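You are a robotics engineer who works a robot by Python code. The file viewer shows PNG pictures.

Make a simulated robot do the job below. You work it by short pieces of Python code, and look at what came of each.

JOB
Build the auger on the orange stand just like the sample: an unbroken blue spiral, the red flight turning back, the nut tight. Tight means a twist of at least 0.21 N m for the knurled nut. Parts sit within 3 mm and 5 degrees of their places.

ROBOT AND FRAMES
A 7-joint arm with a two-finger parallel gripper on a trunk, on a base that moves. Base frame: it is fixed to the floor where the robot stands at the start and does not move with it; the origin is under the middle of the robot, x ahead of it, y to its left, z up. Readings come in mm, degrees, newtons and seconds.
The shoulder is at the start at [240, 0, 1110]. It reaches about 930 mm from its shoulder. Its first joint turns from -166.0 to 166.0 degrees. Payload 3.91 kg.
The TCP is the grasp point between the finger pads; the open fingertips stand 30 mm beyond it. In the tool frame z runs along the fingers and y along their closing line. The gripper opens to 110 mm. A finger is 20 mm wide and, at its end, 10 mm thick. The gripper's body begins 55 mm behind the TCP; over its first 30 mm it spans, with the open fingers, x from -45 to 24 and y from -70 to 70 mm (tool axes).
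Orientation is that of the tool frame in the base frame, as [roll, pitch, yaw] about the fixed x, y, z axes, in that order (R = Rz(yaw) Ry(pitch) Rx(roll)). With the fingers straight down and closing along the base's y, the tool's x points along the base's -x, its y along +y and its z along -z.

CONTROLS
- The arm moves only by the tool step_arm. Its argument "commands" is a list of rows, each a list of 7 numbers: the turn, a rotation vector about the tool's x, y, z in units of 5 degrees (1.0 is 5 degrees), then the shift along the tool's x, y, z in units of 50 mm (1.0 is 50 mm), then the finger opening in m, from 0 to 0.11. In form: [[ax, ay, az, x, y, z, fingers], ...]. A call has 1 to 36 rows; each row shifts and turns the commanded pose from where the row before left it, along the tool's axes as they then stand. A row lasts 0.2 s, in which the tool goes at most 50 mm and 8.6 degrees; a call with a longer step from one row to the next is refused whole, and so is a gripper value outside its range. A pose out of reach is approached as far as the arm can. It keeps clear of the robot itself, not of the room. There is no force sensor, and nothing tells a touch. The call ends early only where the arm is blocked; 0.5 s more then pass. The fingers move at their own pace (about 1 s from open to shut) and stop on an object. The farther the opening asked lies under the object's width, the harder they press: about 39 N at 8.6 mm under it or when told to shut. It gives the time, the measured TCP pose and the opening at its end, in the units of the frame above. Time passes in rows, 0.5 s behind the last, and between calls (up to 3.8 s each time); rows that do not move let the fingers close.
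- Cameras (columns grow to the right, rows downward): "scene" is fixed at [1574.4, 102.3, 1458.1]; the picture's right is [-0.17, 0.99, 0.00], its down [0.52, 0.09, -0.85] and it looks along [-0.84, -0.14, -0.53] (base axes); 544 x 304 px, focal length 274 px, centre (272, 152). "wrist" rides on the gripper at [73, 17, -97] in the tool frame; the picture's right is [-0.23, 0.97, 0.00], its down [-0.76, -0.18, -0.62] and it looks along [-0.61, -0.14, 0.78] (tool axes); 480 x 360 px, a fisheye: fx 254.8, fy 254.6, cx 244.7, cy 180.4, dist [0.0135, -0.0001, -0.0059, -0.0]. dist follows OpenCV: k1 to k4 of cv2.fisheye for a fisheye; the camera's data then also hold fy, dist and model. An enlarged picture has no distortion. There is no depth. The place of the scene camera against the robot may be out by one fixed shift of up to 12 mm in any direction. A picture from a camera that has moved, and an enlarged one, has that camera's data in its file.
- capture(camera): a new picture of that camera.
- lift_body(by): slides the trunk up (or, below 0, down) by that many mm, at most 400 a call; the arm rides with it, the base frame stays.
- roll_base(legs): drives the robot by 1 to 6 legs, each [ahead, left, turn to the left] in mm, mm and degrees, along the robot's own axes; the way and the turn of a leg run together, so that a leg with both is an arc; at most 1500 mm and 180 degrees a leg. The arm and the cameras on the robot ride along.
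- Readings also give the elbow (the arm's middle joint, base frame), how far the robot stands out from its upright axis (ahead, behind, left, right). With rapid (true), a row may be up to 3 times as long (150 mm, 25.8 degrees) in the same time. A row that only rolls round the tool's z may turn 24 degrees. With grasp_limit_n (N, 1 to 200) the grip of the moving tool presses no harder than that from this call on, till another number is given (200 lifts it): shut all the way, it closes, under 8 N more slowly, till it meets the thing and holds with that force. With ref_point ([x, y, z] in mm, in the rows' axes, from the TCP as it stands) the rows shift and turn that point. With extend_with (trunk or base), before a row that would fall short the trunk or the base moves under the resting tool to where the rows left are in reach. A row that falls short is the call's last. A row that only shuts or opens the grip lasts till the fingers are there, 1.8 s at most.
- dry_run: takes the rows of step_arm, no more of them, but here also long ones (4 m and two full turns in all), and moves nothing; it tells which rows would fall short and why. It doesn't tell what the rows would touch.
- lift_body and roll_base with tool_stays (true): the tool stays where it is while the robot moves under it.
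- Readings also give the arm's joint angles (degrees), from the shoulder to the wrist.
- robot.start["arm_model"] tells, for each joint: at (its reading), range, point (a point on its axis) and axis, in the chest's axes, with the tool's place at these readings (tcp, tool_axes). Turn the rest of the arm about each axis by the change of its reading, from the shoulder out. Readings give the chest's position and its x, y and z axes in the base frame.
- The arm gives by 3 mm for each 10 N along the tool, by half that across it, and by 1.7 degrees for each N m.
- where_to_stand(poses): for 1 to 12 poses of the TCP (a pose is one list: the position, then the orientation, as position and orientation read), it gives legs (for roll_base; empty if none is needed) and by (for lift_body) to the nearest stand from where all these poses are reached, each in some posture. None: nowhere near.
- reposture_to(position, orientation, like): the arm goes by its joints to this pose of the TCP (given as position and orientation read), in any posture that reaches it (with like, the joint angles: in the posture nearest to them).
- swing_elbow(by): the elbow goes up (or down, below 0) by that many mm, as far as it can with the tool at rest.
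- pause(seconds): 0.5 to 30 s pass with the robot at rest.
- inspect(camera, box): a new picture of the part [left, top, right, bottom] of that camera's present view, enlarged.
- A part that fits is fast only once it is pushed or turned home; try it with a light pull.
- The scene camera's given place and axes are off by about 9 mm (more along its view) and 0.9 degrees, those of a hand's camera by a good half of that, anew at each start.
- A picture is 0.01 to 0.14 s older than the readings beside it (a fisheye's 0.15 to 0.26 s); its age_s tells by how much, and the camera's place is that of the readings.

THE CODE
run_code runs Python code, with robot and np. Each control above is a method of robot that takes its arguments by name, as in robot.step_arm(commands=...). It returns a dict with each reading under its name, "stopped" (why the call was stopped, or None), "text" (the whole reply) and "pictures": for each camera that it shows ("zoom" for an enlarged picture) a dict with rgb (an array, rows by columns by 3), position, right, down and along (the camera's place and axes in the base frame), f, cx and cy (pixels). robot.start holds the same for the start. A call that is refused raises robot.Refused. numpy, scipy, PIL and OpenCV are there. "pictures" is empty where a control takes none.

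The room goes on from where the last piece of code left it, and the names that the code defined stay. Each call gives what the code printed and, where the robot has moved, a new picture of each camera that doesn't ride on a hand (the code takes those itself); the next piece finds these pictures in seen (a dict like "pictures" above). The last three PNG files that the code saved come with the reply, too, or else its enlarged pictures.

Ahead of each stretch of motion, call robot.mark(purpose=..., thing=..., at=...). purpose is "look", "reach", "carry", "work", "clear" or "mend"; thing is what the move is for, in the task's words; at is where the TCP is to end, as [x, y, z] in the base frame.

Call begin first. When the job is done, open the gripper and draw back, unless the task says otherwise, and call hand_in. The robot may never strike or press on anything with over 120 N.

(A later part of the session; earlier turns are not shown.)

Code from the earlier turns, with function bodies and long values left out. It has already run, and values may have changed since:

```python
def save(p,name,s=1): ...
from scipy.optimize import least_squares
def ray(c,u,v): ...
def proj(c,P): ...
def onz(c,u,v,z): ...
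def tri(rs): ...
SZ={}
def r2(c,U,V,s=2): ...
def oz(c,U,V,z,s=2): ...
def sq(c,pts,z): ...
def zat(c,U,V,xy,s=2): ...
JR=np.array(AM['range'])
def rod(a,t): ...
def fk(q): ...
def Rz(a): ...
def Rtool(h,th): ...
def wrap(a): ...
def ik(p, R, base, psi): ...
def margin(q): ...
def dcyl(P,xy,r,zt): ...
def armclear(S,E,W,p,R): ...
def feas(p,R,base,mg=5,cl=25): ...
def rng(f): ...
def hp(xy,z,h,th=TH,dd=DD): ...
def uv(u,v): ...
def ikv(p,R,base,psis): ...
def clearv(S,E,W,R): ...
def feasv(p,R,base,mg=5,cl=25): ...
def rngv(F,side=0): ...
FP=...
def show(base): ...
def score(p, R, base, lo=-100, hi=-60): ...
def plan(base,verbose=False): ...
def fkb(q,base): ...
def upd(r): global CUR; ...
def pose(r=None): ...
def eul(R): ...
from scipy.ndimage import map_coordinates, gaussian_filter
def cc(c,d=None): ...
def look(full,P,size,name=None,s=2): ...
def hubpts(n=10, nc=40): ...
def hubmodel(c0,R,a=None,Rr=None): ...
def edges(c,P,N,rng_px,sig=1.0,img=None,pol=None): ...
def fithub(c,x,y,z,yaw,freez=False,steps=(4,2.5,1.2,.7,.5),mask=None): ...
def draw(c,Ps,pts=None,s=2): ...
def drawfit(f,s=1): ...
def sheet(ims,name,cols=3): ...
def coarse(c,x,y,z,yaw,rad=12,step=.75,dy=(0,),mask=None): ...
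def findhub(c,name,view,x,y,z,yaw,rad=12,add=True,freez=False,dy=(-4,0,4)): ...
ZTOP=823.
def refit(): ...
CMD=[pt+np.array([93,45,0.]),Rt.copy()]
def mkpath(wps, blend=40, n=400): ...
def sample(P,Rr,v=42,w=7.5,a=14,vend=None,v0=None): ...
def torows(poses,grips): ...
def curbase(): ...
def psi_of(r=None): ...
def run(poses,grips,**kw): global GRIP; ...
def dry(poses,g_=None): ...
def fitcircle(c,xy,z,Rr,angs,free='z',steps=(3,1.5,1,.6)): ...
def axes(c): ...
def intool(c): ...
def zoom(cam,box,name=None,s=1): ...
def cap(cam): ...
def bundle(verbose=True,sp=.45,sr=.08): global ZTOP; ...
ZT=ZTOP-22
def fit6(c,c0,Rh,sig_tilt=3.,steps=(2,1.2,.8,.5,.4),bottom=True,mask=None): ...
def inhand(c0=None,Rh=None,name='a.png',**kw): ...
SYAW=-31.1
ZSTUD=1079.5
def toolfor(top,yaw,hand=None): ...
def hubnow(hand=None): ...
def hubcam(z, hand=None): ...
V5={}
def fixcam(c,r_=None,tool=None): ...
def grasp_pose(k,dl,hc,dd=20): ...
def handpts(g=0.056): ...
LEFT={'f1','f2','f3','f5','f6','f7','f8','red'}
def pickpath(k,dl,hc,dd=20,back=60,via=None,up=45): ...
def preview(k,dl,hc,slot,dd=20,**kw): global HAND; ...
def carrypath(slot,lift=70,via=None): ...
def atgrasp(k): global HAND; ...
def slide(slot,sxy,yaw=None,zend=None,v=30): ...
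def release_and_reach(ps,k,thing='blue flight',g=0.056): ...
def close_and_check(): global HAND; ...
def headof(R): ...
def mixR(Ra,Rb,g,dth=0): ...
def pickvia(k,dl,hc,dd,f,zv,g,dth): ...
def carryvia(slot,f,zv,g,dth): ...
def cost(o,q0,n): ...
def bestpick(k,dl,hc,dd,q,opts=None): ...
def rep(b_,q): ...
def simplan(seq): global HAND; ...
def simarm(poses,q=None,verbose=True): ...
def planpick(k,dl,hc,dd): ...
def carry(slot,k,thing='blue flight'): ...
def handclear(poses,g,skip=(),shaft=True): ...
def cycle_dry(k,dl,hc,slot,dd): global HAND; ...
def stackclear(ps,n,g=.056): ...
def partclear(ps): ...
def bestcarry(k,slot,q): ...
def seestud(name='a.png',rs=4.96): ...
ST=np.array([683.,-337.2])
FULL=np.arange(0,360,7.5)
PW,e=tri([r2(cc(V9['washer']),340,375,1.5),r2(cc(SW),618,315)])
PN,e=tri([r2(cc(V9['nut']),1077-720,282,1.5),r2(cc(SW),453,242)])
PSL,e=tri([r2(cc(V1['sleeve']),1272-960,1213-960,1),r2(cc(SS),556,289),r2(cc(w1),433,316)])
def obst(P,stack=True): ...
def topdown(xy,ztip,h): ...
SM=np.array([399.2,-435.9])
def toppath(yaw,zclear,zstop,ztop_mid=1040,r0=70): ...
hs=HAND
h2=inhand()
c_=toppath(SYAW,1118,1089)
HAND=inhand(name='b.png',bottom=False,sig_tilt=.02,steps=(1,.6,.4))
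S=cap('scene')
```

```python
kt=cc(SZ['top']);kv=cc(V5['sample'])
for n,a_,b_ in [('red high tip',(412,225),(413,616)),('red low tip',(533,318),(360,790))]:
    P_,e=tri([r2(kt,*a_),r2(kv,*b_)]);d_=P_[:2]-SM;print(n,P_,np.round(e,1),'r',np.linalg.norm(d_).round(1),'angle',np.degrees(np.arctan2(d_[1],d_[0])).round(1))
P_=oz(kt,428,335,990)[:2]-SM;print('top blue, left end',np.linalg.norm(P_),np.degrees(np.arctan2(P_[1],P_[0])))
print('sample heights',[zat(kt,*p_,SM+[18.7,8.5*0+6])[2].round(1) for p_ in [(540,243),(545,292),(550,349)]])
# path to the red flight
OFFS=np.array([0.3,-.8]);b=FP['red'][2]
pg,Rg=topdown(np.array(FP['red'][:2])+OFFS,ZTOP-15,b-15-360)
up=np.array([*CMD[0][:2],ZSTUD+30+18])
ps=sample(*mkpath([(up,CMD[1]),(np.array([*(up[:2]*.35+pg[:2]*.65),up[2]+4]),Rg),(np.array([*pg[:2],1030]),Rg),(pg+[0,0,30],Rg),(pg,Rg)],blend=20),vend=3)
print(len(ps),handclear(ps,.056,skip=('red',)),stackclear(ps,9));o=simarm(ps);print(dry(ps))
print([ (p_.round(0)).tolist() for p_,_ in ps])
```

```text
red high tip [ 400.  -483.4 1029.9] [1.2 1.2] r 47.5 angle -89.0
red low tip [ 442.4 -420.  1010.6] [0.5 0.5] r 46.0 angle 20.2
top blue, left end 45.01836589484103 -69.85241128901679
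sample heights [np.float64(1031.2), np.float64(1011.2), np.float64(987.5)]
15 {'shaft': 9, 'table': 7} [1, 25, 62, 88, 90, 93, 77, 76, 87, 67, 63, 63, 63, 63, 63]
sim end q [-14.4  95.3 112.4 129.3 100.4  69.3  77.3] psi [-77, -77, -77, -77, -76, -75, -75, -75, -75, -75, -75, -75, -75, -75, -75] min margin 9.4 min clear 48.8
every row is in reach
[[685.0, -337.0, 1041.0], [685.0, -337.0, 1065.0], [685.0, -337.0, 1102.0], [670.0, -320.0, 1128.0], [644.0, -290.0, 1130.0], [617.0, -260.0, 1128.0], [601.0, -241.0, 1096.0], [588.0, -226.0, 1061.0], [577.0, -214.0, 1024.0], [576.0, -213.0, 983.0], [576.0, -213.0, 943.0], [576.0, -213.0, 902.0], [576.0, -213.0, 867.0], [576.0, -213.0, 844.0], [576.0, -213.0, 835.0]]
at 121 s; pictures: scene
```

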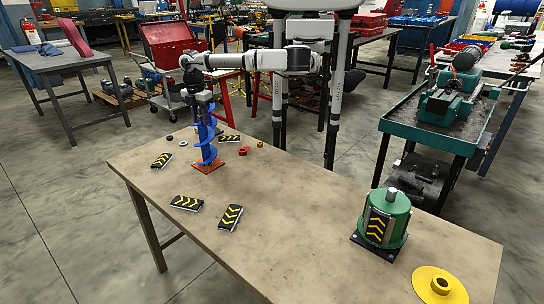

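```python
robot.mark(purpose='clear',thing='blue flight',at=CMD[0].tolist())
run([tuple(CMD)],0.056)
robot.mark(purpose='reach',thing='red flight',at=ps[-1][0].tolist())
r=run(ps,0.056)
```

```text
t 121.8 rows 1 stopped None | pos [ 683.1 -335.4 1027.5] err [-1.87  1.41 -2.29] rot err [ 0.21 -0.05 -0.38] open 55.4 
  q [-2.3, 105.2, 91.6, 98.2, 75.0, 86.7, 102.4] psi -77.5 elbow [681.5, 25.9, 1245.8] chest z 1152.6
t 125.4 rows 15 stopped None | pos [ 574.8 -210.   833.4] err [-1.48  3.28 -1.31] rot err [ 0.07 -0.12 -0.45] open 55.4 
  q [-15.8, 91.6, 111.4, 129.5, 102.8, 72.7, 78.3] psi -79.0 elbow [687.8, 113.6, 1153.7] chest z 1156.2
at 125 s; pictures: scene
```

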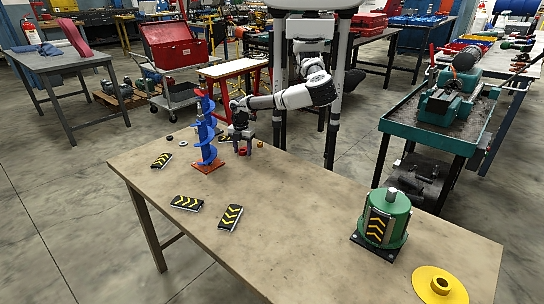

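```python
atgrasp('red');S=cap('scene');_=look(S,[*ST,950],280,'c.png');save(cap('wrist'),'b.png',1.5)
```

```text
in hand [-0.75 -0.79 12.17] shift [-0.52  0.96  1.43] turn [0.2  0.29 0.33] err 0.33
hub seen at (array([ 576.8, -214.2,  822.5]), np.float64(-177.818609240138)) tool-frame top [-0.7 -0.8 12.2]
at 125 s; pictures: a.png, c.png, b.png
```

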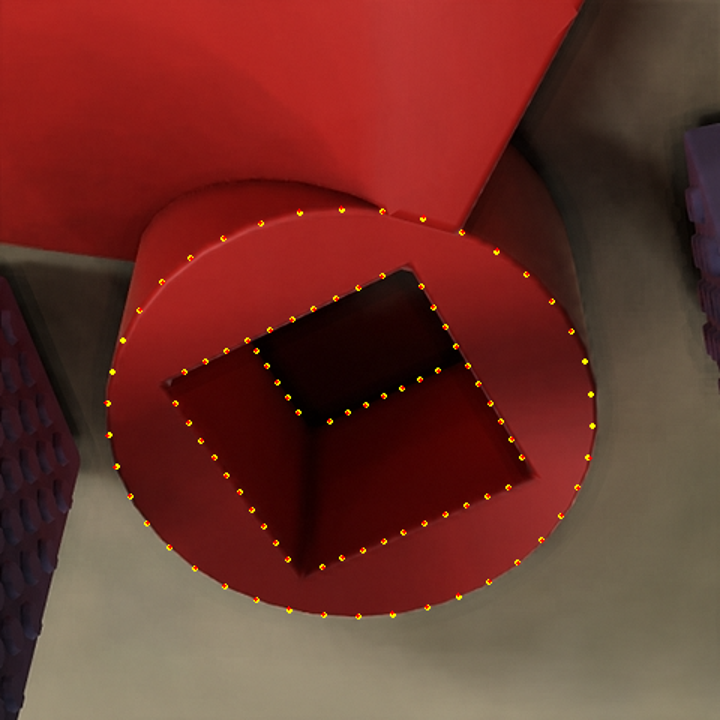

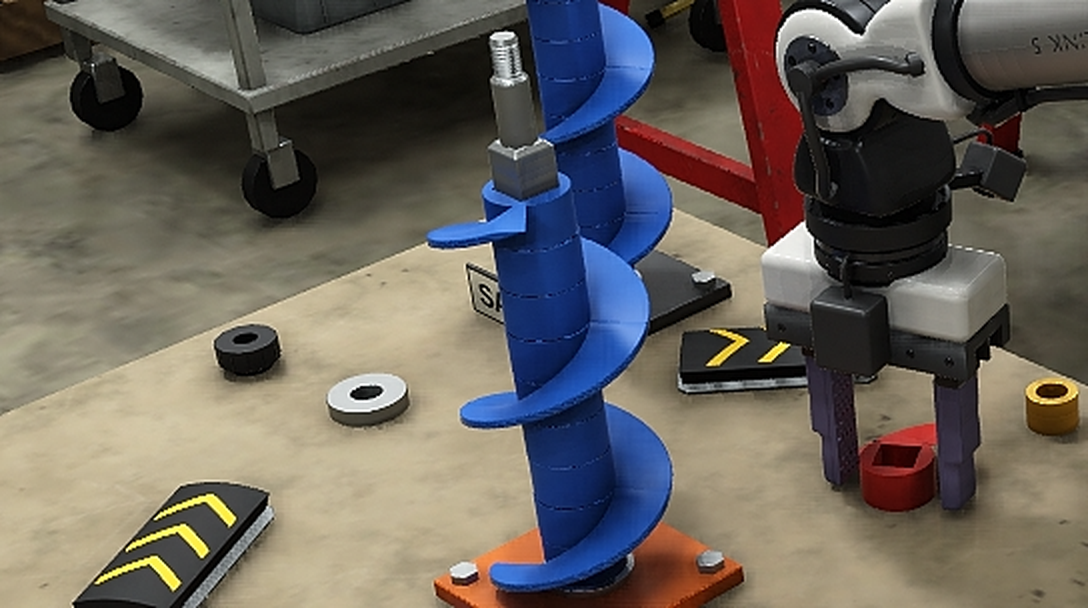

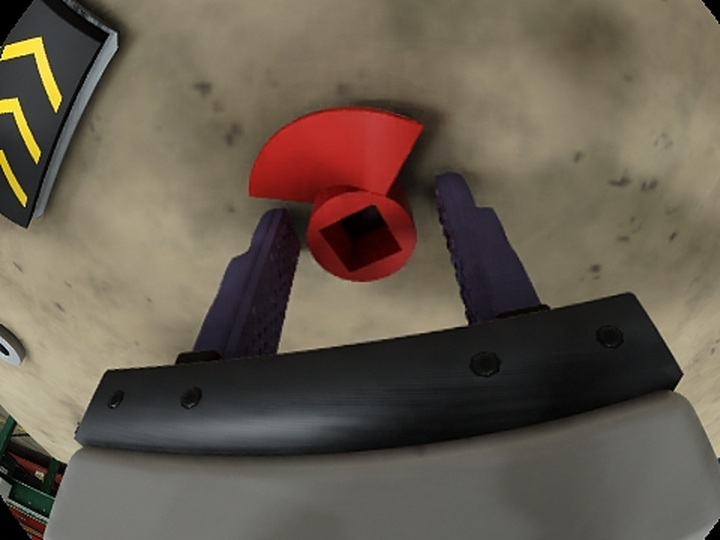

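```python
ok=close_and_check();assert ok
p0_,y0=hubnow();y1=SYAW;u=(p0_[:2]-ST)/np.linalg.norm(p0_[:2]-ST);ST=np.array([684.,-337.])
wps=[toolfor([*p0_[:2],850],y0+3),toolfor([*(p0_[:2]-u*5),1045],y0+(y1-y0)*.65),toolfor([*(ST+u*70),1128],y0+(y1-y0)*.93),toolfor([*ST,1125],y1),toolfor([*ST,1110],y1),toolfor([*ST,1089],y1)]
c_=sample(*mkpath(wps,blend=16),vend=3,w=8.2)
print(len(c_),handclear(c_,.037,skip=('red',)),stackclear(c_,9,.037),partclear(c_));o=simarm(c_)
t=dry(c_+[toolfor([*ST,1033],SYAW)],0.);print(t)
assert t.startswith('every') and min(stackclear(c_,9,.037))>15 and partclear(c_)>8
robot.mark(purpose='carry',thing='red flight',at=toolfor([*ST,1033],SYAW)[0].tolist())
r=run(c_,0.0);LEFT.discard('red')
```

```text
t 126.7 rows 1 stopped None | pos [ 576.1 -210.9  834. ] err [-0.18  2.38 -0.71] rot err [ 0.07 -0.12 -0.45] open 36.8 
  q [-15.9, 91.3, 111.2, 129.4, 102.9, 73.0, 78.5] psi -79.5 elbow [688.7, 110.6, 1152.6] chest z 1156.2
in hand [ 0.08 -0.17 12.42] shift [ 0.64 -0.82 -0.24] turn [0.01 0.05 0.25] err 0.33
tilt 0.4
22 {'shaft': 7, 'table': 18} [62, 58, 51, 45, 42, 42, 44, 46, 51, 58, 70, 83, 86, 80, 76, 78, 86, 97, 99, 93, 71, 61] 20.136943698988716
sim end q [ -2.5 116.2  91.7  95.   64.   86.1 -44.5] psi [-80, -80, -80, -80, -80, -80, -80, -80, -79, -78, -77, -76, -75, -74, -73, -72, -71, -70, -69, -69, -69, -69] min margin 4.6 min clear 65.3
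every row is in reach
t 131.6 rows 22 stopped None | pos [ 682.1 -336.4 1099. ] err [-1.71  0.63 -2.42] rot err [-0.01 -0.21 -0.11] open 36.8 
  q [-2.6, 110.7, 86.8, 95.3, 69.4, 91.0, -46.7] psi -76.5 elbow [672.9, 24.2, 1282.7] chest z 1156.0
at 132 s; pictures: scene, a.png
```

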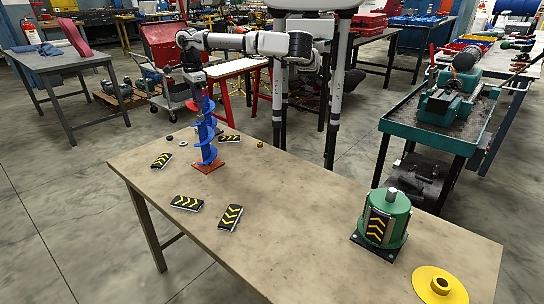

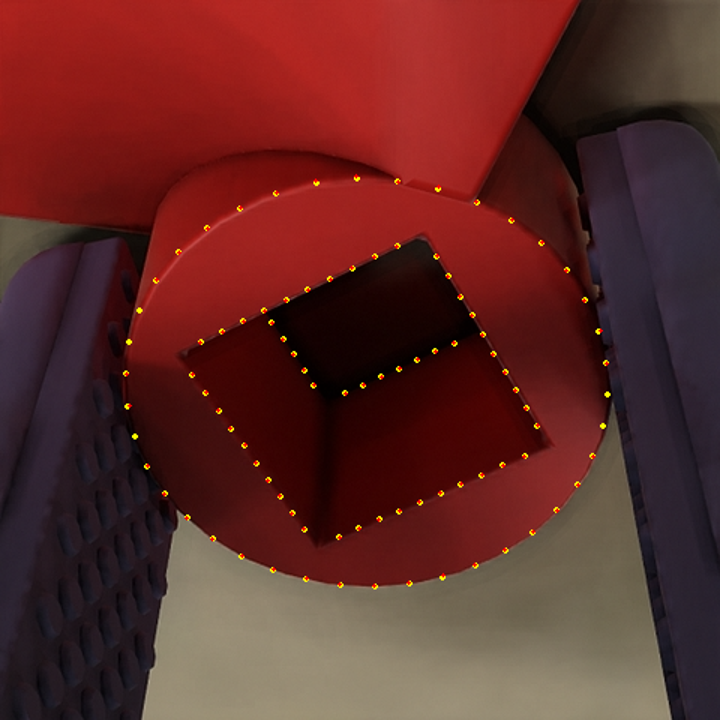

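```python
HAND=inhand(name='b.png',bottom=False,sig_tilt=.02,steps=(1,.6,.4))
sxy=seestud();S=cap('scene');_=look(S,[*ST,1060],100,'c.png')
```

```text
in hand [ 0.21 -0.16 12.34] shift [ 0.12 -0.04  0.08] turn [-0.    0.    0.21] err 0.5
r 4.959 err 0.28 shaft by command z [ 683.7 -335.4 1081. ] by size [ 683.7 -335.4 1081. ] by reading z [ 684.3 -336.5 1083.1]
at 132 s; pictures: b.png, a.png, c.png
```

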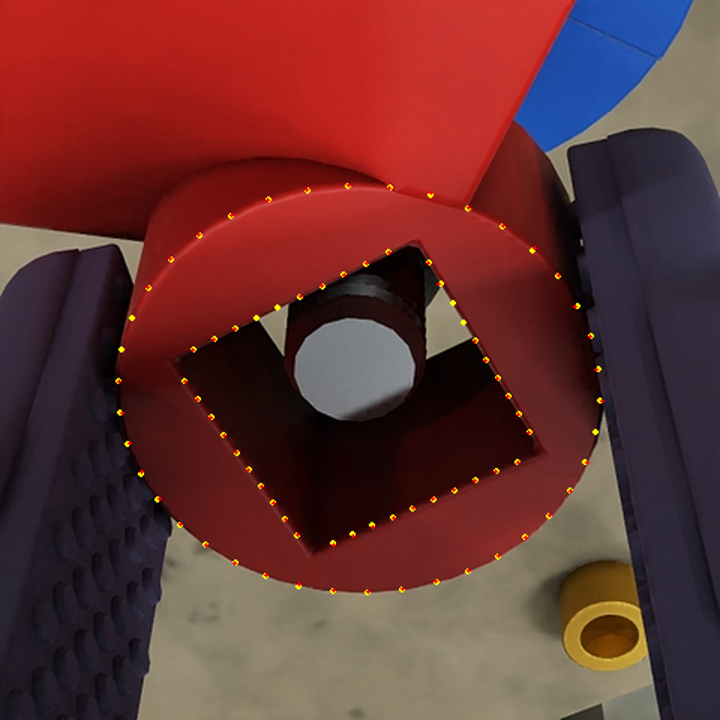

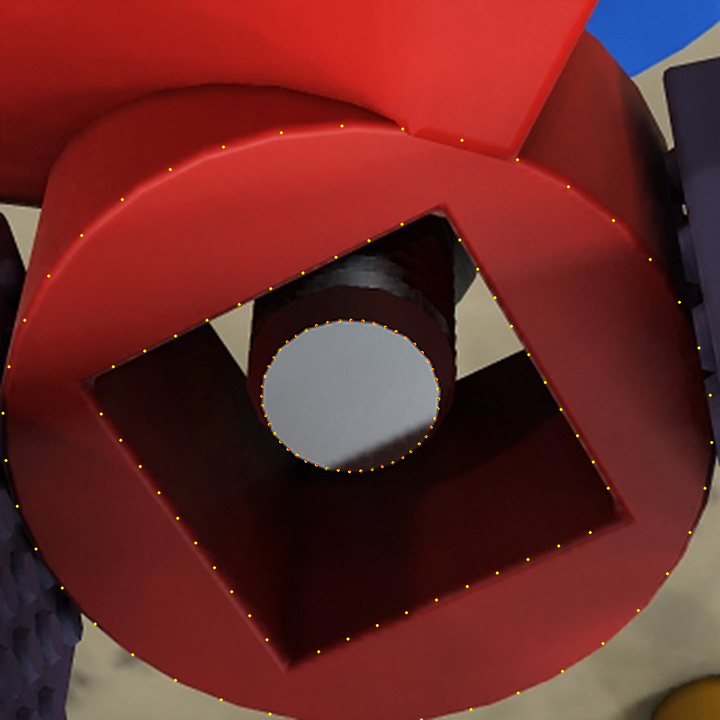

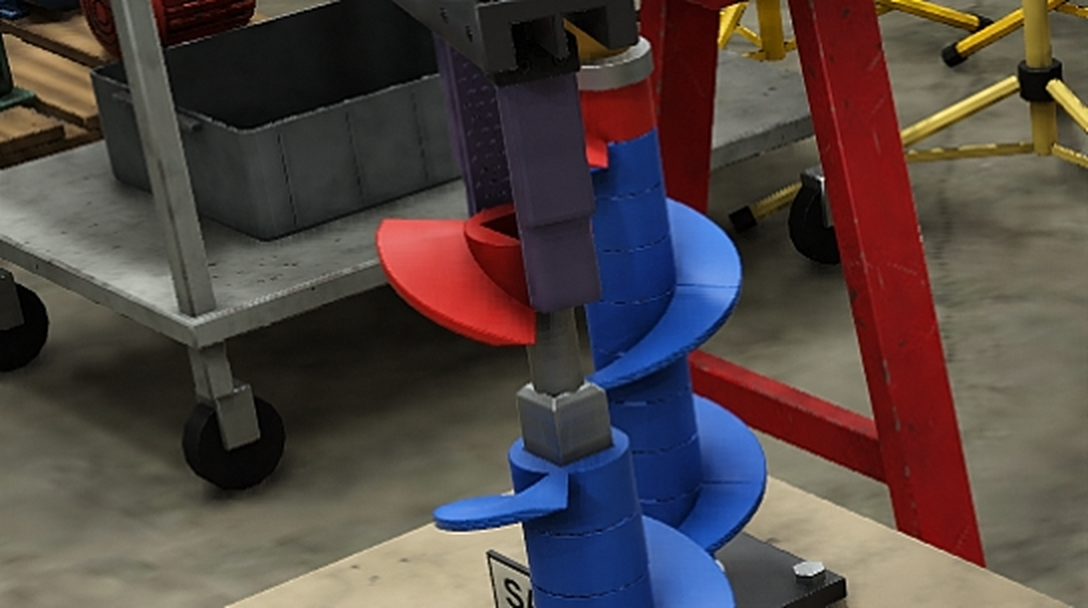

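```python
slide(9,(683.8,-335.7),zend=1034.3)
def arm_r():
    pass
def clearv(S,E,W,R):
    t=np.linspace(0,1,19)[None,:,None]
    P=np.concatenate([S+(E-S)[:,None]*t,E[:,None]+(W-E)[:,None]*t,np.broadcast_to(W+R[:,2]*np.linspace(0,70,4)[:,None],(len(E),4,3))],1)
    r=np.r_[np.full(19,65),np.interp(np.linspace(0,1,19),[0,.15,.4,.45,.72,.8,1],[70,65,58,42,42,52,52]),52,48,45,45]
    o=obst(P.reshape(-1,3)).reshape(len(E),-1)
    return np.minimum((o-r).min(1),(P[:,:,2]-r-ZT).min(1))
def psiscan(p,R,b=None):
    b=b or curbase();ps=np.arange(-110,-29,10.);o=ikv(p,R,b,ps)
    if o is None: return 'out of reach'
    Q,S_,E,W_=o;m=np.minimum(Q[0]-JR[:,0],JR[:,1]-Q[0]).min(1);return 'J4 %d '%Q[0,0,3]+' '.join('%d:(m%d c%d)'%x for x in zip(ps,m,clearv(S_,E,W_,R)))
b=curbase()
for bb in (b,(b[0]-10,b[1]-90,0,b[3]),(b[0]-30,b[1]-140,0,b[3]),(b[0]-45,b[1]-100,-15,b[3])):
    print(np.round(bb))
    for n,P_ in (('washer',PW),('nut',PN),('sleeve',PSL)): print('  ',n,psiscan(*topdown(P_,ZT+3,-70),bb))
    print('   top',psiscan(*topdown(ST,1090,-70),bb))
```

```text
every row is in reach [1082. 1070. 1057. 1051. 1045. 1036. 1034.]
sim end q [ -2.7 107.4  91.1  98.2  73.   86.4 -47.9] psi [-76, -76, -76, -76, -76, -76, -76] min margin 13.4 min clear 54.6
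t 133.4 rows 7 stopped None | pos [ 682.1 -333.7 1044.8] err [-1.42  1.93 -1.84] rot err [-0.08 -0.13 -0.  ] open 36.8 
  q [-2.8, 106.7, 90.4, 98.4, 73.8, 87.2, -48.3] psi -77.0 elbow [680.0, 28.8, 1257.1] chest z 1154.4
[  94.   47.    0. 1154.]
   washer J4 75 -110:(m21 c9) -100:(m27 c5) -90:(m33 c11) -80:(m36 c24) -70:(m30 c37) -60:(m25 c50) -50:(m17 c57) -40:(m8 c56) -30:(m-1 c54)
   nut J4 49 -110:(m25 c27) -100:(m29 c33) -90:(m34 c38) -80:(m38 c41) -70:(m34 c44) -60:(m25 c46) -50:(m16 c43) -40:(m6 c38) -30:(m-2 c32)
   sleeve J4 145 -110:(m1 c123) -100:(m1 c123) -90:(m1 c123) -80:(m1 c123) -70:(m1 c123) -60:(m1 c123) -50:(m1 c123) -40:(m1 c123) -30:(m-4 c123)
   top J4 93 -110:(m-1 c128) -100:(m5 c128) -90:(m12 c128) -80:(m14 c128) -70:(m7 c128) -60:(m0 c128) -50:(m-7 c128) -40:(m-13 c128) -30:(m-20 c128)
[  84.  -43.    0. 1154.]
   washer J4 96 -110:(m19 c-9) -100:(m26 c-15) -90:(m33 c-5) -80:(m35 c8) -70:(m28 c20) -60:(m21 c39) -50:(m15 c61) -40:(m9 c61) -30:(m0 c59)
   nut J4 78 -110:(m21 c1) -100:(m27 c-3) -90:(m33 c9) -80:(m36 c24) -70:(m30 c42) -60:(m24 c66) -50:(m17 c70) -40:(m8 c71) -30:(m0 c71)
   sleeve J4 153 -110:(m-6 c123) -100:(m-6 c123) -90:(m-6 c123) -80:(m-6 c123) -70:(m-6 c123) -60:(m-6 c123) -50:(m-6 c123) -40:(m-6 c123) -30:(m-6 c123)
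   top J4 104 -110:(m-2 c128) -100:(m5 c128) -90:(m12 c128) -80:(m14 c128) -70:(m6 c128) -60:(m-1 c128) -50:(m-9 c128) -40:(m-17 c128) -30:(m-24 c128)
[  64.  -93.    0. 1154.]
   washer J4 104 -110:(m18 c-5) -100:(m25 c-13) -90:(m33 c-4) -80:(m34 c10) -70:(m27 c22) -60:(m20 c42) -50:(m13 c62) -40:(m7 c61) -30:(m1 c61)
   nut J4 89 -110:(m20 c-5) -100:(m26 c-12) -90:(m33 c3) -80:(m35 c16) -70:(m29 c39) -60:(m22 c67) -50:(m17 c75) -40:(m9 c76) -30:(m0 c76)
   sleeve J4 153 -110:(m-6 c123) -100:(m-6 c123) -90:(m-6 c123) -80:(m-6 c123) -70:(m-6 c123) -60:(m-6 c123) -50:(m-6 c123) -40:(m-6 c123) -30:(m-6 c123)
   top J4 107 -110:(m-2 c128) -100:(m5 c128) -90:(m12 c128) -80:(m14 c128) -70:(m6 c128) -60:(m-1 c128) -50:(m-9 c128) -40:(m-17 c128) -30:(m-25 c128)
[  49.  -53.  -15. 1154.]
   washer J4 105 -110:(m18 c6) -100:(m25 c-2) -90:(m33 c3) -80:(m34 c20) -70:(m27 c31) -60:(m20 c49) -50:(m13 c61) -40:(m7 c61) -30:(m1 c60)
   nut J4 92 -110:(m19 c4) -100:(m26 c-3) -90:(m33 c9) -80:(m35 c25) -70:(m28 c46) -60:(m22 c72) -50:(m16 c74) -40:(m9 c76) -30:(m0 c77)
   sleeve J4 151 -110:(m-4 c123) -100:(m-4 c123) -90:(m-4 c123) -80:(m-4 c123) -70:(m-4 c123) -60:(m-4 c123) -50:(m-4 c123) -40:(m-4 c123) -30:(m-4 c123)
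   top J4 105 -110:(m-2 c128) -100:(m5 c128) -90:(m12 c128) -80:(m14 c128) -70:(m6 c128) -60:(m-1 c128) -50:(m-9 c128) -40:(m-17 c128) -30:(m-25 c128)
at 133 s; pictures: scene, b.png, c.png
```

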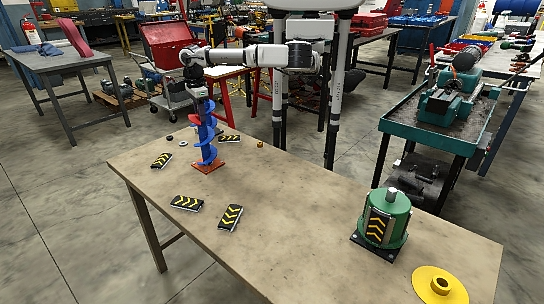

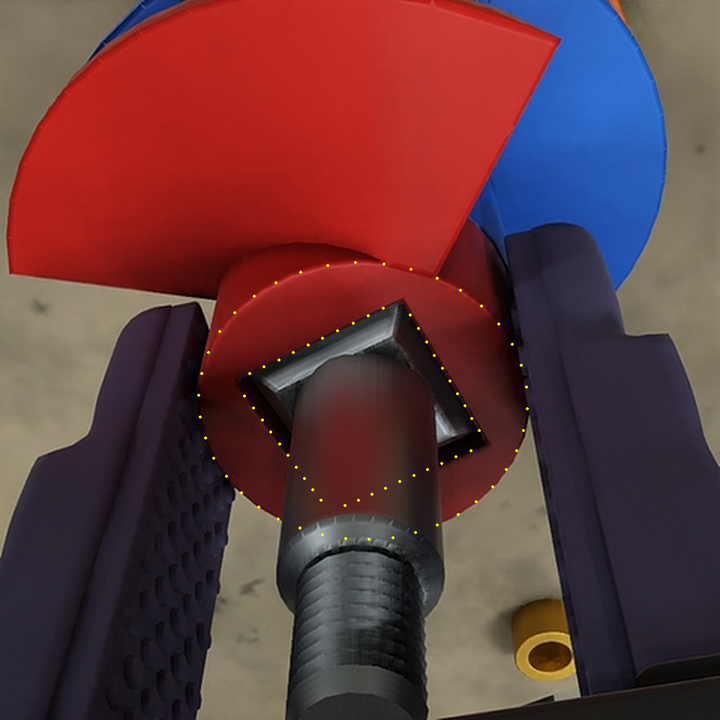

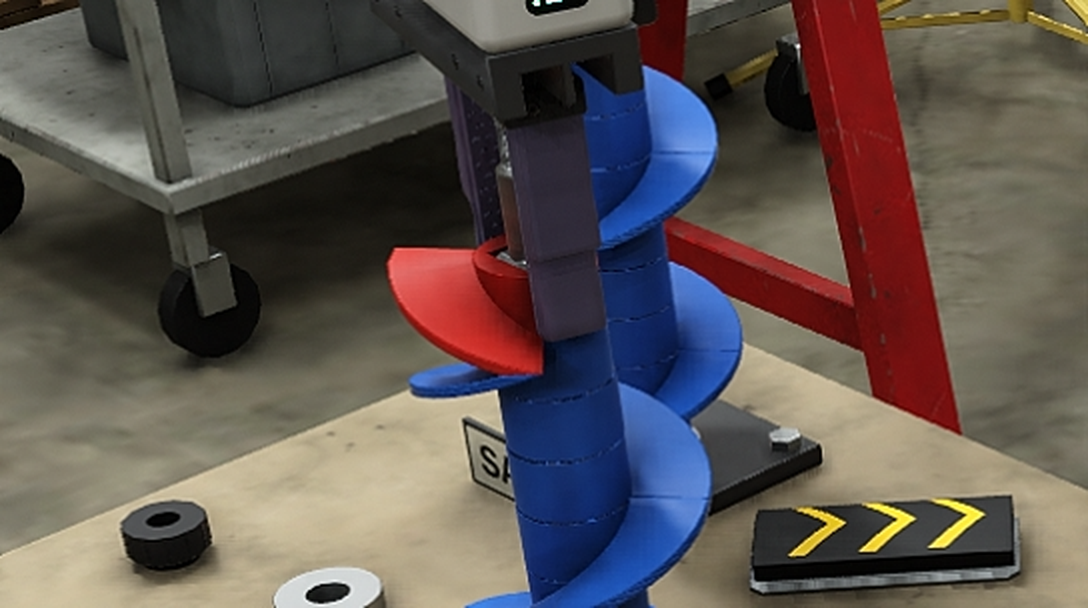

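```python
def handclear2(ps,g):
    P=np.vstack([p_+handpts(g)@R_.T for p_,R_ in ps])
    return dict(sample=round(min(dcyl(P,SM,46,1032).min(),dcyl(P,SM,20,1085).min(),dcyl(P,SM,80,ZT+45).min())),stack=[int(min(dcyl(p_+handpts(g)@R_.T,ST,45,1032).min(),dcyl(p_+handpts(g)@R_.T,ST,10,1082).min())) for p_,R_ in ps])
def downpath(P_,ztip,h,zup=1130,f=.8):
    pg,Rg=topdown(np.array(P_[:2])+OFFS,ztip,h);up=np.array([*CMD[0][:2],zup])
    return sample(*mkpath([(up,CMD[1]),(np.array([*(up[:2]*(1-f)+pg[:2]*f),zup+2]),mixR(CMD[1],Rg,.7)),(np.array([*pg[:2],1060]),Rg),(pg+[0,0,30],Rg),(pg,Rg)],blend=20),vend=3)
OFFS=np.array([.5,-.5])
for h in (-46,-15,10):
    ps=downpath(PW,ZT+5,h);print(h,len(ps),handclear2(ps,.058));o=simarm(ps);print([int(a_[3]) for a_ in o],dry(ps))
```

```text
-46 17 {'sample': 62, 'stack': [-4, 18, 20, 18, 29, 64, 96, 121, 130, 134, 119, 115, 115, 115, 115, 115, 115]}
sim end q [ 33.7  90.3 108.5  75.7  85.   72.2 -62.6] psi [-77, -77, -77, -76, -75, -75, -75, -75, -75, -75, -75, -75, -75, -75, -75, -75, -75] min margin 10.3 min clear 32.8
[65, 88, 123, 139, 148, 164, 186, 185, 158, 132, 111, 94, 72, 53, 40, 35, 32] every row is in reach
-15 17 {'sample': 62, 'stack': [-4, 18, 20, 18, 30, 65, 96, 120, 130, 131, 116, 112, 112, 112, 112, 112, 112]}
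sim end q [ 34.3  92.  110.9  75.7  82.5  70.3 -93.4] psi [-77, -77, -77, -76, -75, -74, -73, -72, -72, -72, -72, -72, -72, -72, -72, -72, -72] min margin 9.5 min clear 36.3
[65, 88, 123, 139, 148, 164, 186, 186, 158, 132, 111, 96, 77, 57, 44, 38, 36] every row is in reach
10 18 {'sample': 44, 'stack': [-4, 18, 20, 18, 23, 50, 82, 105, 124, 134, 142, 128, 124, 124, 124, 124, 124, 124]}
sim end q [  35.    93.7  113.3   75.7   80.    68.5 -118.1] psi [-77, -77, -77, -76, -75, -74, -73, -72, -71, -70, -69, -69, -69, -69, -69, -69, -69, -69] min margin 8.9 min clear 39.1
[65, 89, 124, 139, 145, 157, 173, 193, 183, 158, 134, 112, 97, 79, 63, 48, 41, 39] every row is in reach
at 133 s; pictures: scene
```

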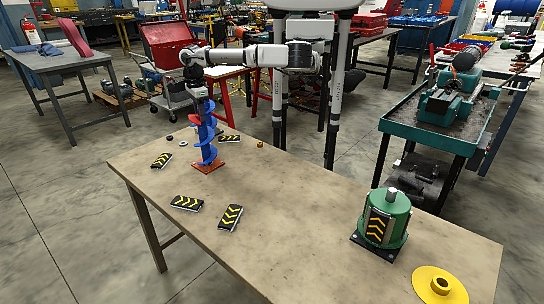

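```python
ps=downpath(PW,ZT+5,-46)
robot.mark(purpose='clear',thing='red flight',at=CMD[0].tolist())
run([tuple(CMD)],0.058)
robot.mark(purpose='reach',thing='washer',at=ps[-1][0].tolist())
r=run(ps,0.058)
```

```text
t 134.2 rows 1 stopped None | pos [ 682.1 -333.7 1044.8] err [-1.42  1.93 -1.84] rot err [-0.01 -0.06 -0.5 ] open 57.6 
  q [-2.8, 106.6, 90.4, 98.4, 73.8, 87.2, -47.8] psi -77.0 elbow [680.0, 28.8, 1257.1] chest z 1154.4
t 137.9 rows 17 stopped None | pos [ 536.5 -514.2  830. ] err [-2.33  3.85 -2.71] rot err [ 0.07 -0.07 -0.4 ] open 57.5 
  q [33.4, 90.5, 109.0, 76.7, 85.0, 71.7, -62.8] psi -74.5 elbow [617.7, -179.5, 1144.6] chest z 1154.5
at 138 s; pictures: scene
```

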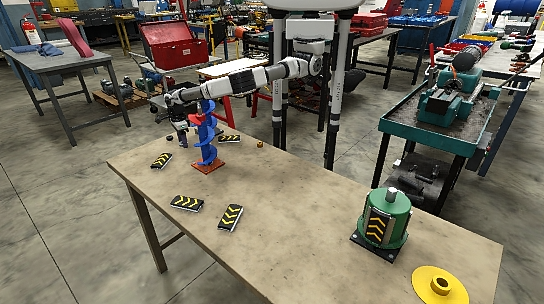

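```python
RH0=np.diag([1.,-1,-1])
def fitring(z,c0,radii,free=True,steps=(2.5,1.5,1,.6,.4),angs=None):
    # z: picture with its camera in an upright frame; concentric circles of known radii in one level plane
    k=cc(z);p=np.array(c0,float);ppm=k['f']/((p-k['position'])@k['along']);an=np.radians(FULL if angs is None else angs);N1=np.stack([np.cos(an),np.sin(an),0*an],1)
    N=np.vstack([N1]*len(radii));Rr=np.repeat(radii,len(an))[:,None]
    for st in steps:
        m,n,ok,g=edges(z,p+Rr*N,N,max(2.5,st*ppm),1.2,np.array([0,0,1.]))
        def res(v):
            q=v if free else np.r_[v,p[2]];return ((proj(k,q+Rr*N)-m)*n).sum(1)[ok]
        s=least_squares(res,p if free else p[:2],loss='cauchy',f_scale=max(.6,st*ppm/4));p[:len(s.x)]=s.x
    return p,np.median(np.abs(s.fun)),draw(z,p+Rr*N,m[ok])
def ringinhand(c0,radii,size=60,name='a.png',**kw):
    W=cap('wrist');z=hubcam(look(intool(W),np.array(c0)+[0,0,4],size),(np.zeros(3),RH0))
    p,e,im=fitring(z,RH0.T@c0,radii,**kw);im.resize((720,720)).save(name);c1=RH0@p
    print('top centre in tool',c1.round(2).tolist(),'err',round(e,2),'base',CMD[0]+CMD[1]@c1);return c1,RH0
c0=CMD[1].T@(PW+[0,0,2]-CMD[0]);print(c0)
HAND=ringinhand(c0,(20.45,8.75));S=cap('scene');_=look(S,[600,-400,950],420,'c.png');save(cap('wrist'),'b.png',1.5)
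```

```text
[-0.7  0.  22.4]
top centre in tool [0.77, 0.83, 24.71] err 1.06 base [ 538.8 -519.2  808. ]
at 138 s; pictures: a.png, c.png, b.png
```

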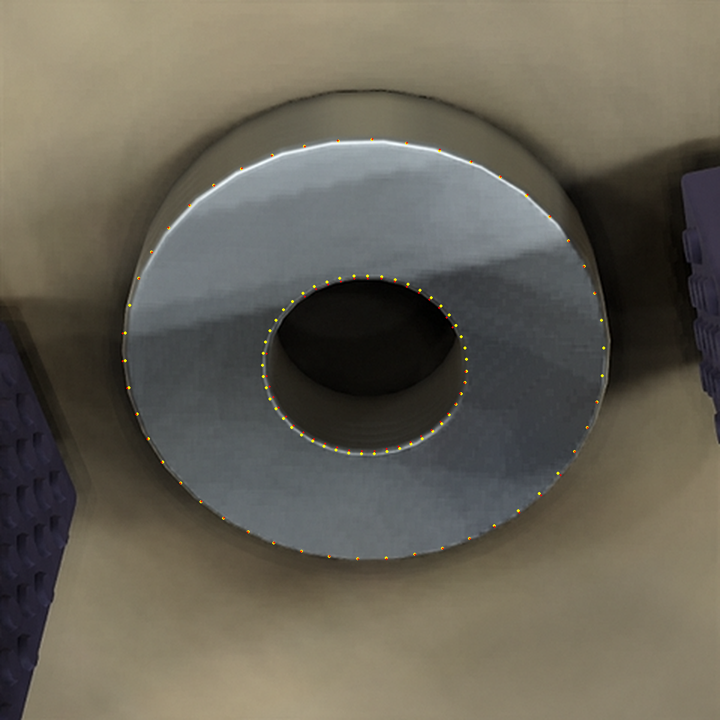

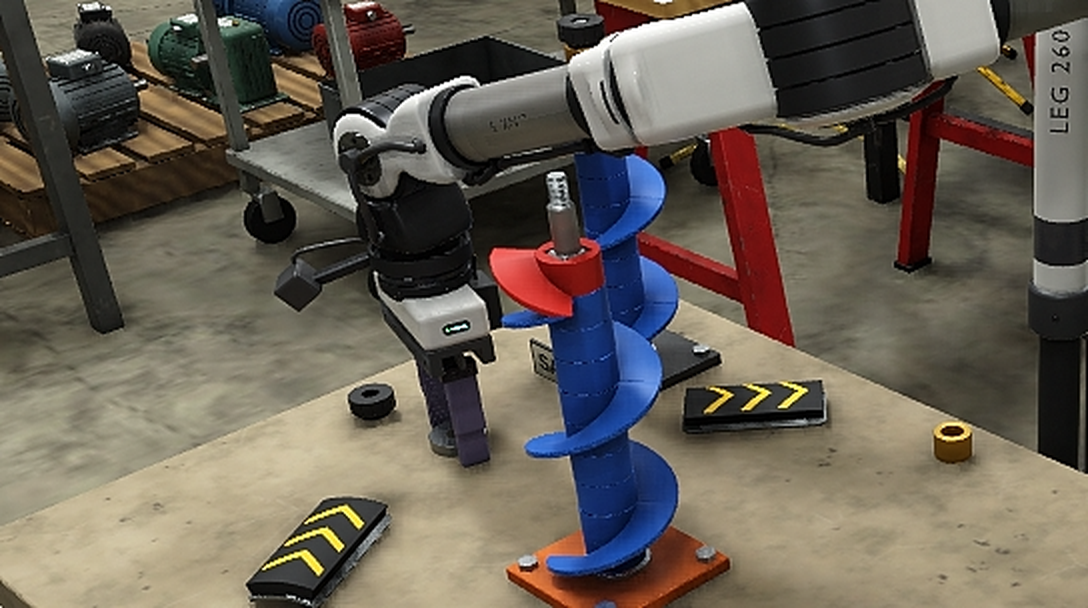

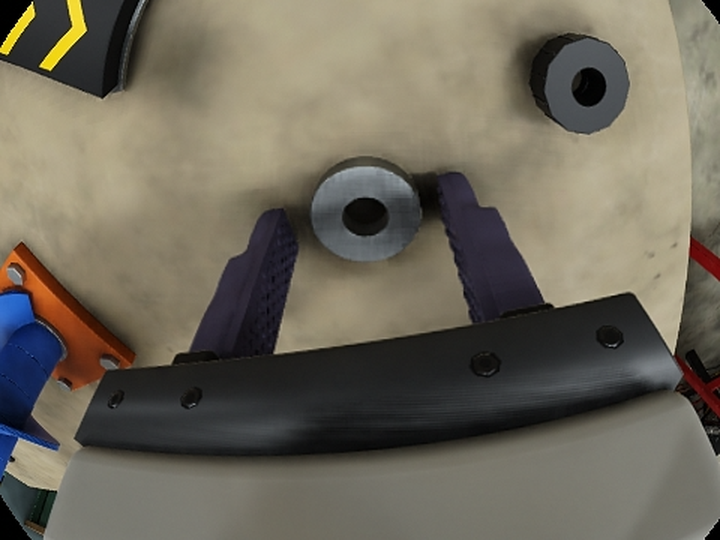

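```python
W=cap('wrist');VN=look(W,PN-[0,0,5],60,'b.png')
S=cap('scene');z=look(S,PW,100);p,R=CMD
pts=np.array([p+R@v for v in [(10,-29,30),(-10,-29,30),(10,-39,30),(-10,-39,30),(10,29,30),(-10,29,30)]])
draw(z,pts,None,4).crop((700,300,1500,900)).save('a.png')
zz=hubcam(look(intool(W),HAND[0]+[0,0,4],60),(np.zeros(3),RH0));c=RH0@HAND[0]
print(fitcircle(zz,c[:2],c[2]-10.5,20.45,np.arange(-50,40,5.)-10,'z')[0],c)
for r_ in (16.4,6.6): print(fitcircle(VN,PN[:2],PN[2],r_,FULL,'xyr',steps=(3,2,1,.7))[0].round(2).tolist())
```

```text
[  0.8  -0.8 -35.5  20.4] [  0.8  -0.8 -24.7]
[505.95, -604.56, 815.94, 16.27]
[506.03, -604.45, 815.94, 6.7]
at 138 s; pictures: b.png, a.png
```

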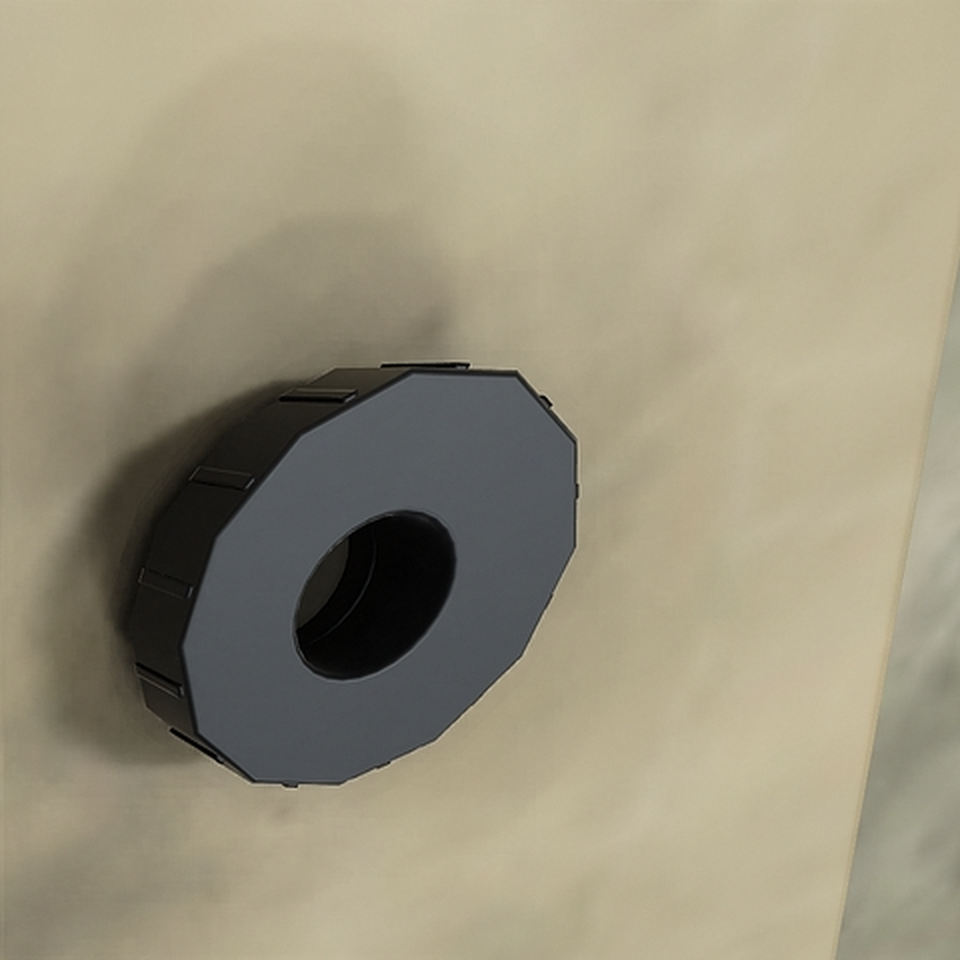

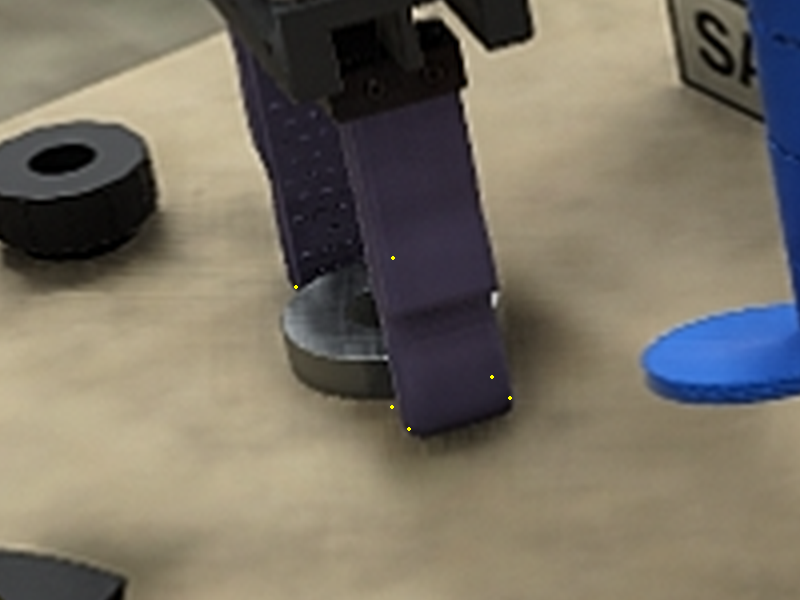

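```python
r=run([tuple(CMD)],0.0)
HAND=ringinhand(np.array([-.5,0,22.5]),(20.1,8.55))
```

```text
t 139.3 rows 1 stopped None | pos [ 536.6 -514.   830. ] err [-2.23  4.05 -2.71] rot err [-0.07 -0.07 -0.4 ] open 41.1 
  q [33.3, 90.5, 109.0, 76.8, 85.1, 71.6, -62.9] psi -74.5 elbow [617.7, -179.5, 1144.6] chest z 1154.4
top centre in tool [1.66, 0.45, 18.12] err 0.87 base [ 539.7 -519.6  814.6]
at 139 s; pictures: scene, a.png
```

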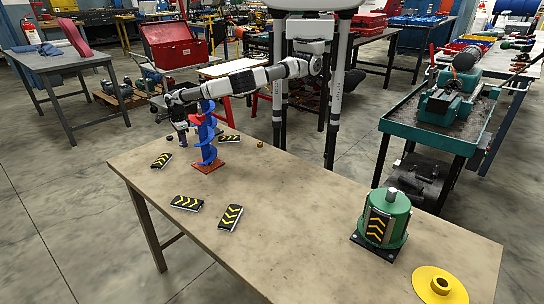

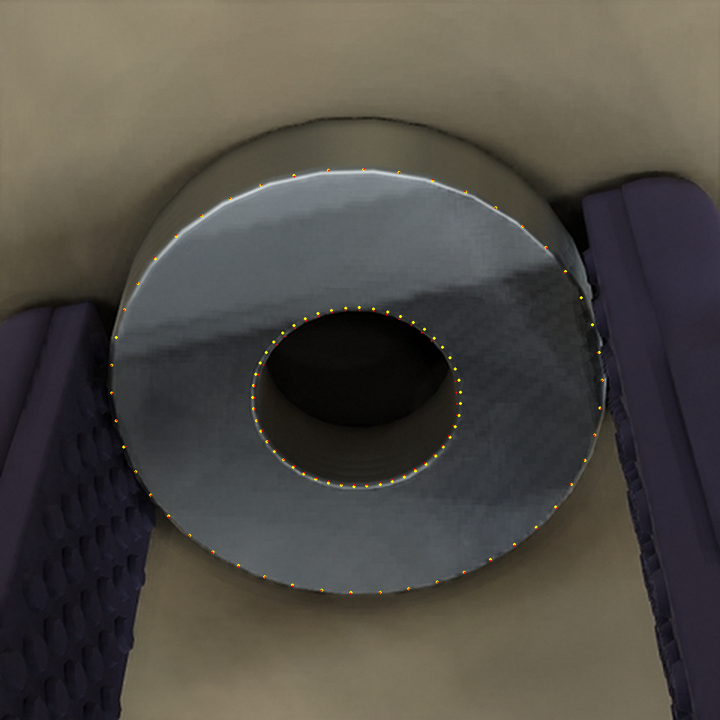

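```python
RW=(20.9,8.85)
HAND=ringinhand(np.array([-1.2,0,22.5]),RW)
def ringfor(top,R=None):
    R=CMD[1] if R is None else R;return np.array(top,float)-R@HAND[0],R
def uppath(zclear,zstop,R1=None,r0=70,zmid=1065,pull=20):
    p0_=CMD[0]+CMD[1]@HAND[0];R1=CMD[1] if R1 is None else R1;u=(p0_[:2]-ST)/np.linalg.norm(p0_[:2]-ST)
    wps=[ringfor([*p0_[:2],880],mixR(CMD[1],R1,.05)),ringfor([*(p0_[:2]-u*pull),zmid],mixR(CMD[1],R1,.6)),ringfor([*(ST+u*r0),zclear+10],mixR(CMD[1],R1,.95)),ringfor([*ST,zclear+7],R1),ringfor([*ST,zclear-6],R1),ringfor([*ST,zstop],R1)]
    ps=sample(*mkpath(wps,blend=14),vend=3,w=8.2);return ps+[ps[-1]]
ST=np.array([684.,-336.])
c_=uppath(1106,1094);print(len(c_),handclear2(c_,.042));o=simarm(c_);print([int(a_[3]) for a_ in o]);t=dry(c_,0.);print(t)
print([(p_+R_@HAND[0]).round(0).tolist() for p_,R_ in c_])
```

```text
top centre in tool [-1.05, -0.26, 22.67] err 0.69 base [ 538.3 -517.1  810. ]
16 {'sample': 66, 'stack': [115, 115, 115, 111, 107, 109, 124, 127, 96, 75, 51, 27, 24, 18, 13, 13]}
sim end q [ -2.  111.5  85.3  93.2  68.3  93.1 -46.7] psi [-75, -75, -75, -75, -75, -75, -75, -75, -75, -75, -75, -76, -77, -77, -77, -77] min margin 10.4 min clear 35.3
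[35, 41, 54, 73, 95, 115, 136, 161, 174, 161, 155, 149, 144, 133, 124, 124]
every row is in reach
[[538.0, -517.0, 821.0], [538.0, -517.0, 844.0], [538.0, -517.0, 879.0], [541.0, -514.0, 918.0], [544.0, -511.0, 957.0], [546.0, -507.0, 997.0], [549.0, -504.0, 1036.0], [558.0, -492.0, 1069.0], [582.0, -463.0, 1083.0], [605.0, -434.0, 1096.0], [628.0, -405.0, 1109.0], [653.0, -375.0, 1115.0], [674.0, -349.0, 1114.0], [684.0, -336.0, 1103.0], [684.0, -336.0, 1094.0], [684.0, -336.0, 1094.0]]
at 139 s; pictures: scene, a.png
```

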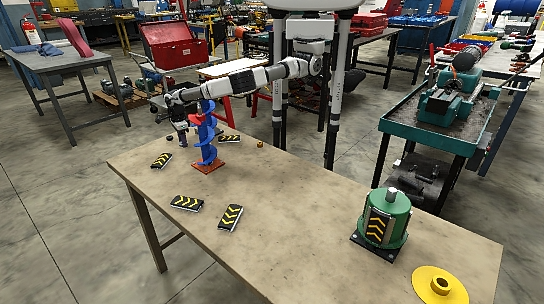

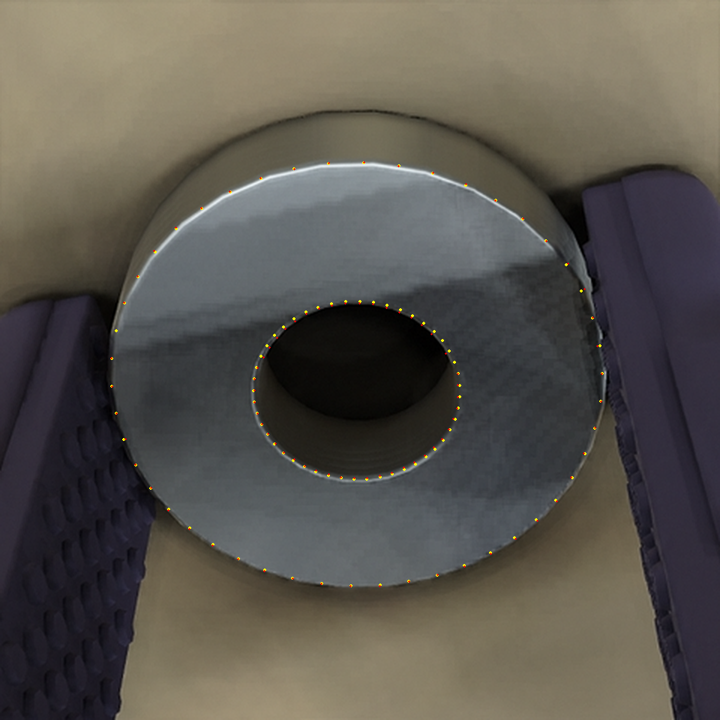

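```python
ST=np.array([683.8,-335.5])
c_=uppath(1106,1087);t=dry(c_,0.);assert t.startswith('every')
robot.mark(purpose='carry',thing='washer',at=ringfor([*ST,1045])[0].tolist())
r=run(c_,0.0)
ZEFF=1082
def seestud2(rad,name='a.png',rs=4.96,angs=FULL):
    c0,Rh=HAND;W=cap('wrist');dz=ZEFF-(CMD[0]+CMD[1]@c0)[2]
    zh=hubcam(look(intool(W),c0+dz*Rh[:,2],30))
    k=cc(zh);im=gaussian_filter(zh['rgb'].astype(float).min(2),1.5);an=np.radians(angs[::2]);N=np.stack([np.cos(an),np.sin(an),0*an],1);best=(-1e9,)
    for gx in np.arange(-3,3.1,.25):
        for gy in np.arange(-3,3.1,.25):
            u1=proj(k,[gx,gy,dz]+4.6*N);u2=proj(k,[gx,gy,dz]+5.4*N)
            s=np.abs(np.clip(map_coordinates(im,u1.T[::-1],order=1)-map_coordinates(im,u2.T[::-1],order=1),-40,40).sum())
            if s>best[0]: best=(s,gx,gy)
    p_,m,P,e=fitcircle(zh,best[1:],dz,rs,angs,'xyr',steps=(.6,.5,.4,.3))
    A=np.radians(FULL);C=np.stack([np.cos(A),np.sin(A),0*A],1)
    draw(zh,np.vstack([P,rad*C]),m).resize((720,720)).save(name)
    o=k['position'];p2=o+(p_[:3]-o)*rs/p_[3]
    out=[(CMD[0]+CMD[1]@(c0+Rh@v)) for v in (p_[:3],p2)]
    print('r',p_[3].round(3),'err',round(e,2),'shaft by command z',out[0],'by size',out[1]);return np.mean(out,0)
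HAND=ringinhand(HAND[0],RW,name='b.png',steps=(1,.6,.4));sxy=seestud2(RW[1]);S=cap('scene');_=look(S,[*ST,1060],100,'c.png')
```

```text
t 142.7 rows 16 stopped None | pos [ 682.9 -333.4 1108. ] err [-1.45  3.04 -1.67] rot err [-0.   -0.14 -0.4 ] open 41.0 
  q [-2.8, 111.8, 86.3, 94.8, 68.1, 91.6, -46.7] psi -76.0 elbow [668.1, 27.1, 1292.9] chest z 1154.4
top centre in tool [-1.02, -0.21, 22.71] err 0.3 base [ 683.8 -335.6 1087. ]
r 4.884 err 0.35 shaft by command z [ 684.3 -338.2 1082. ] by size [ 683.7 -337.3 1080. ]
at 143 s; pictures: scene, b.png, a.png, c.png
```

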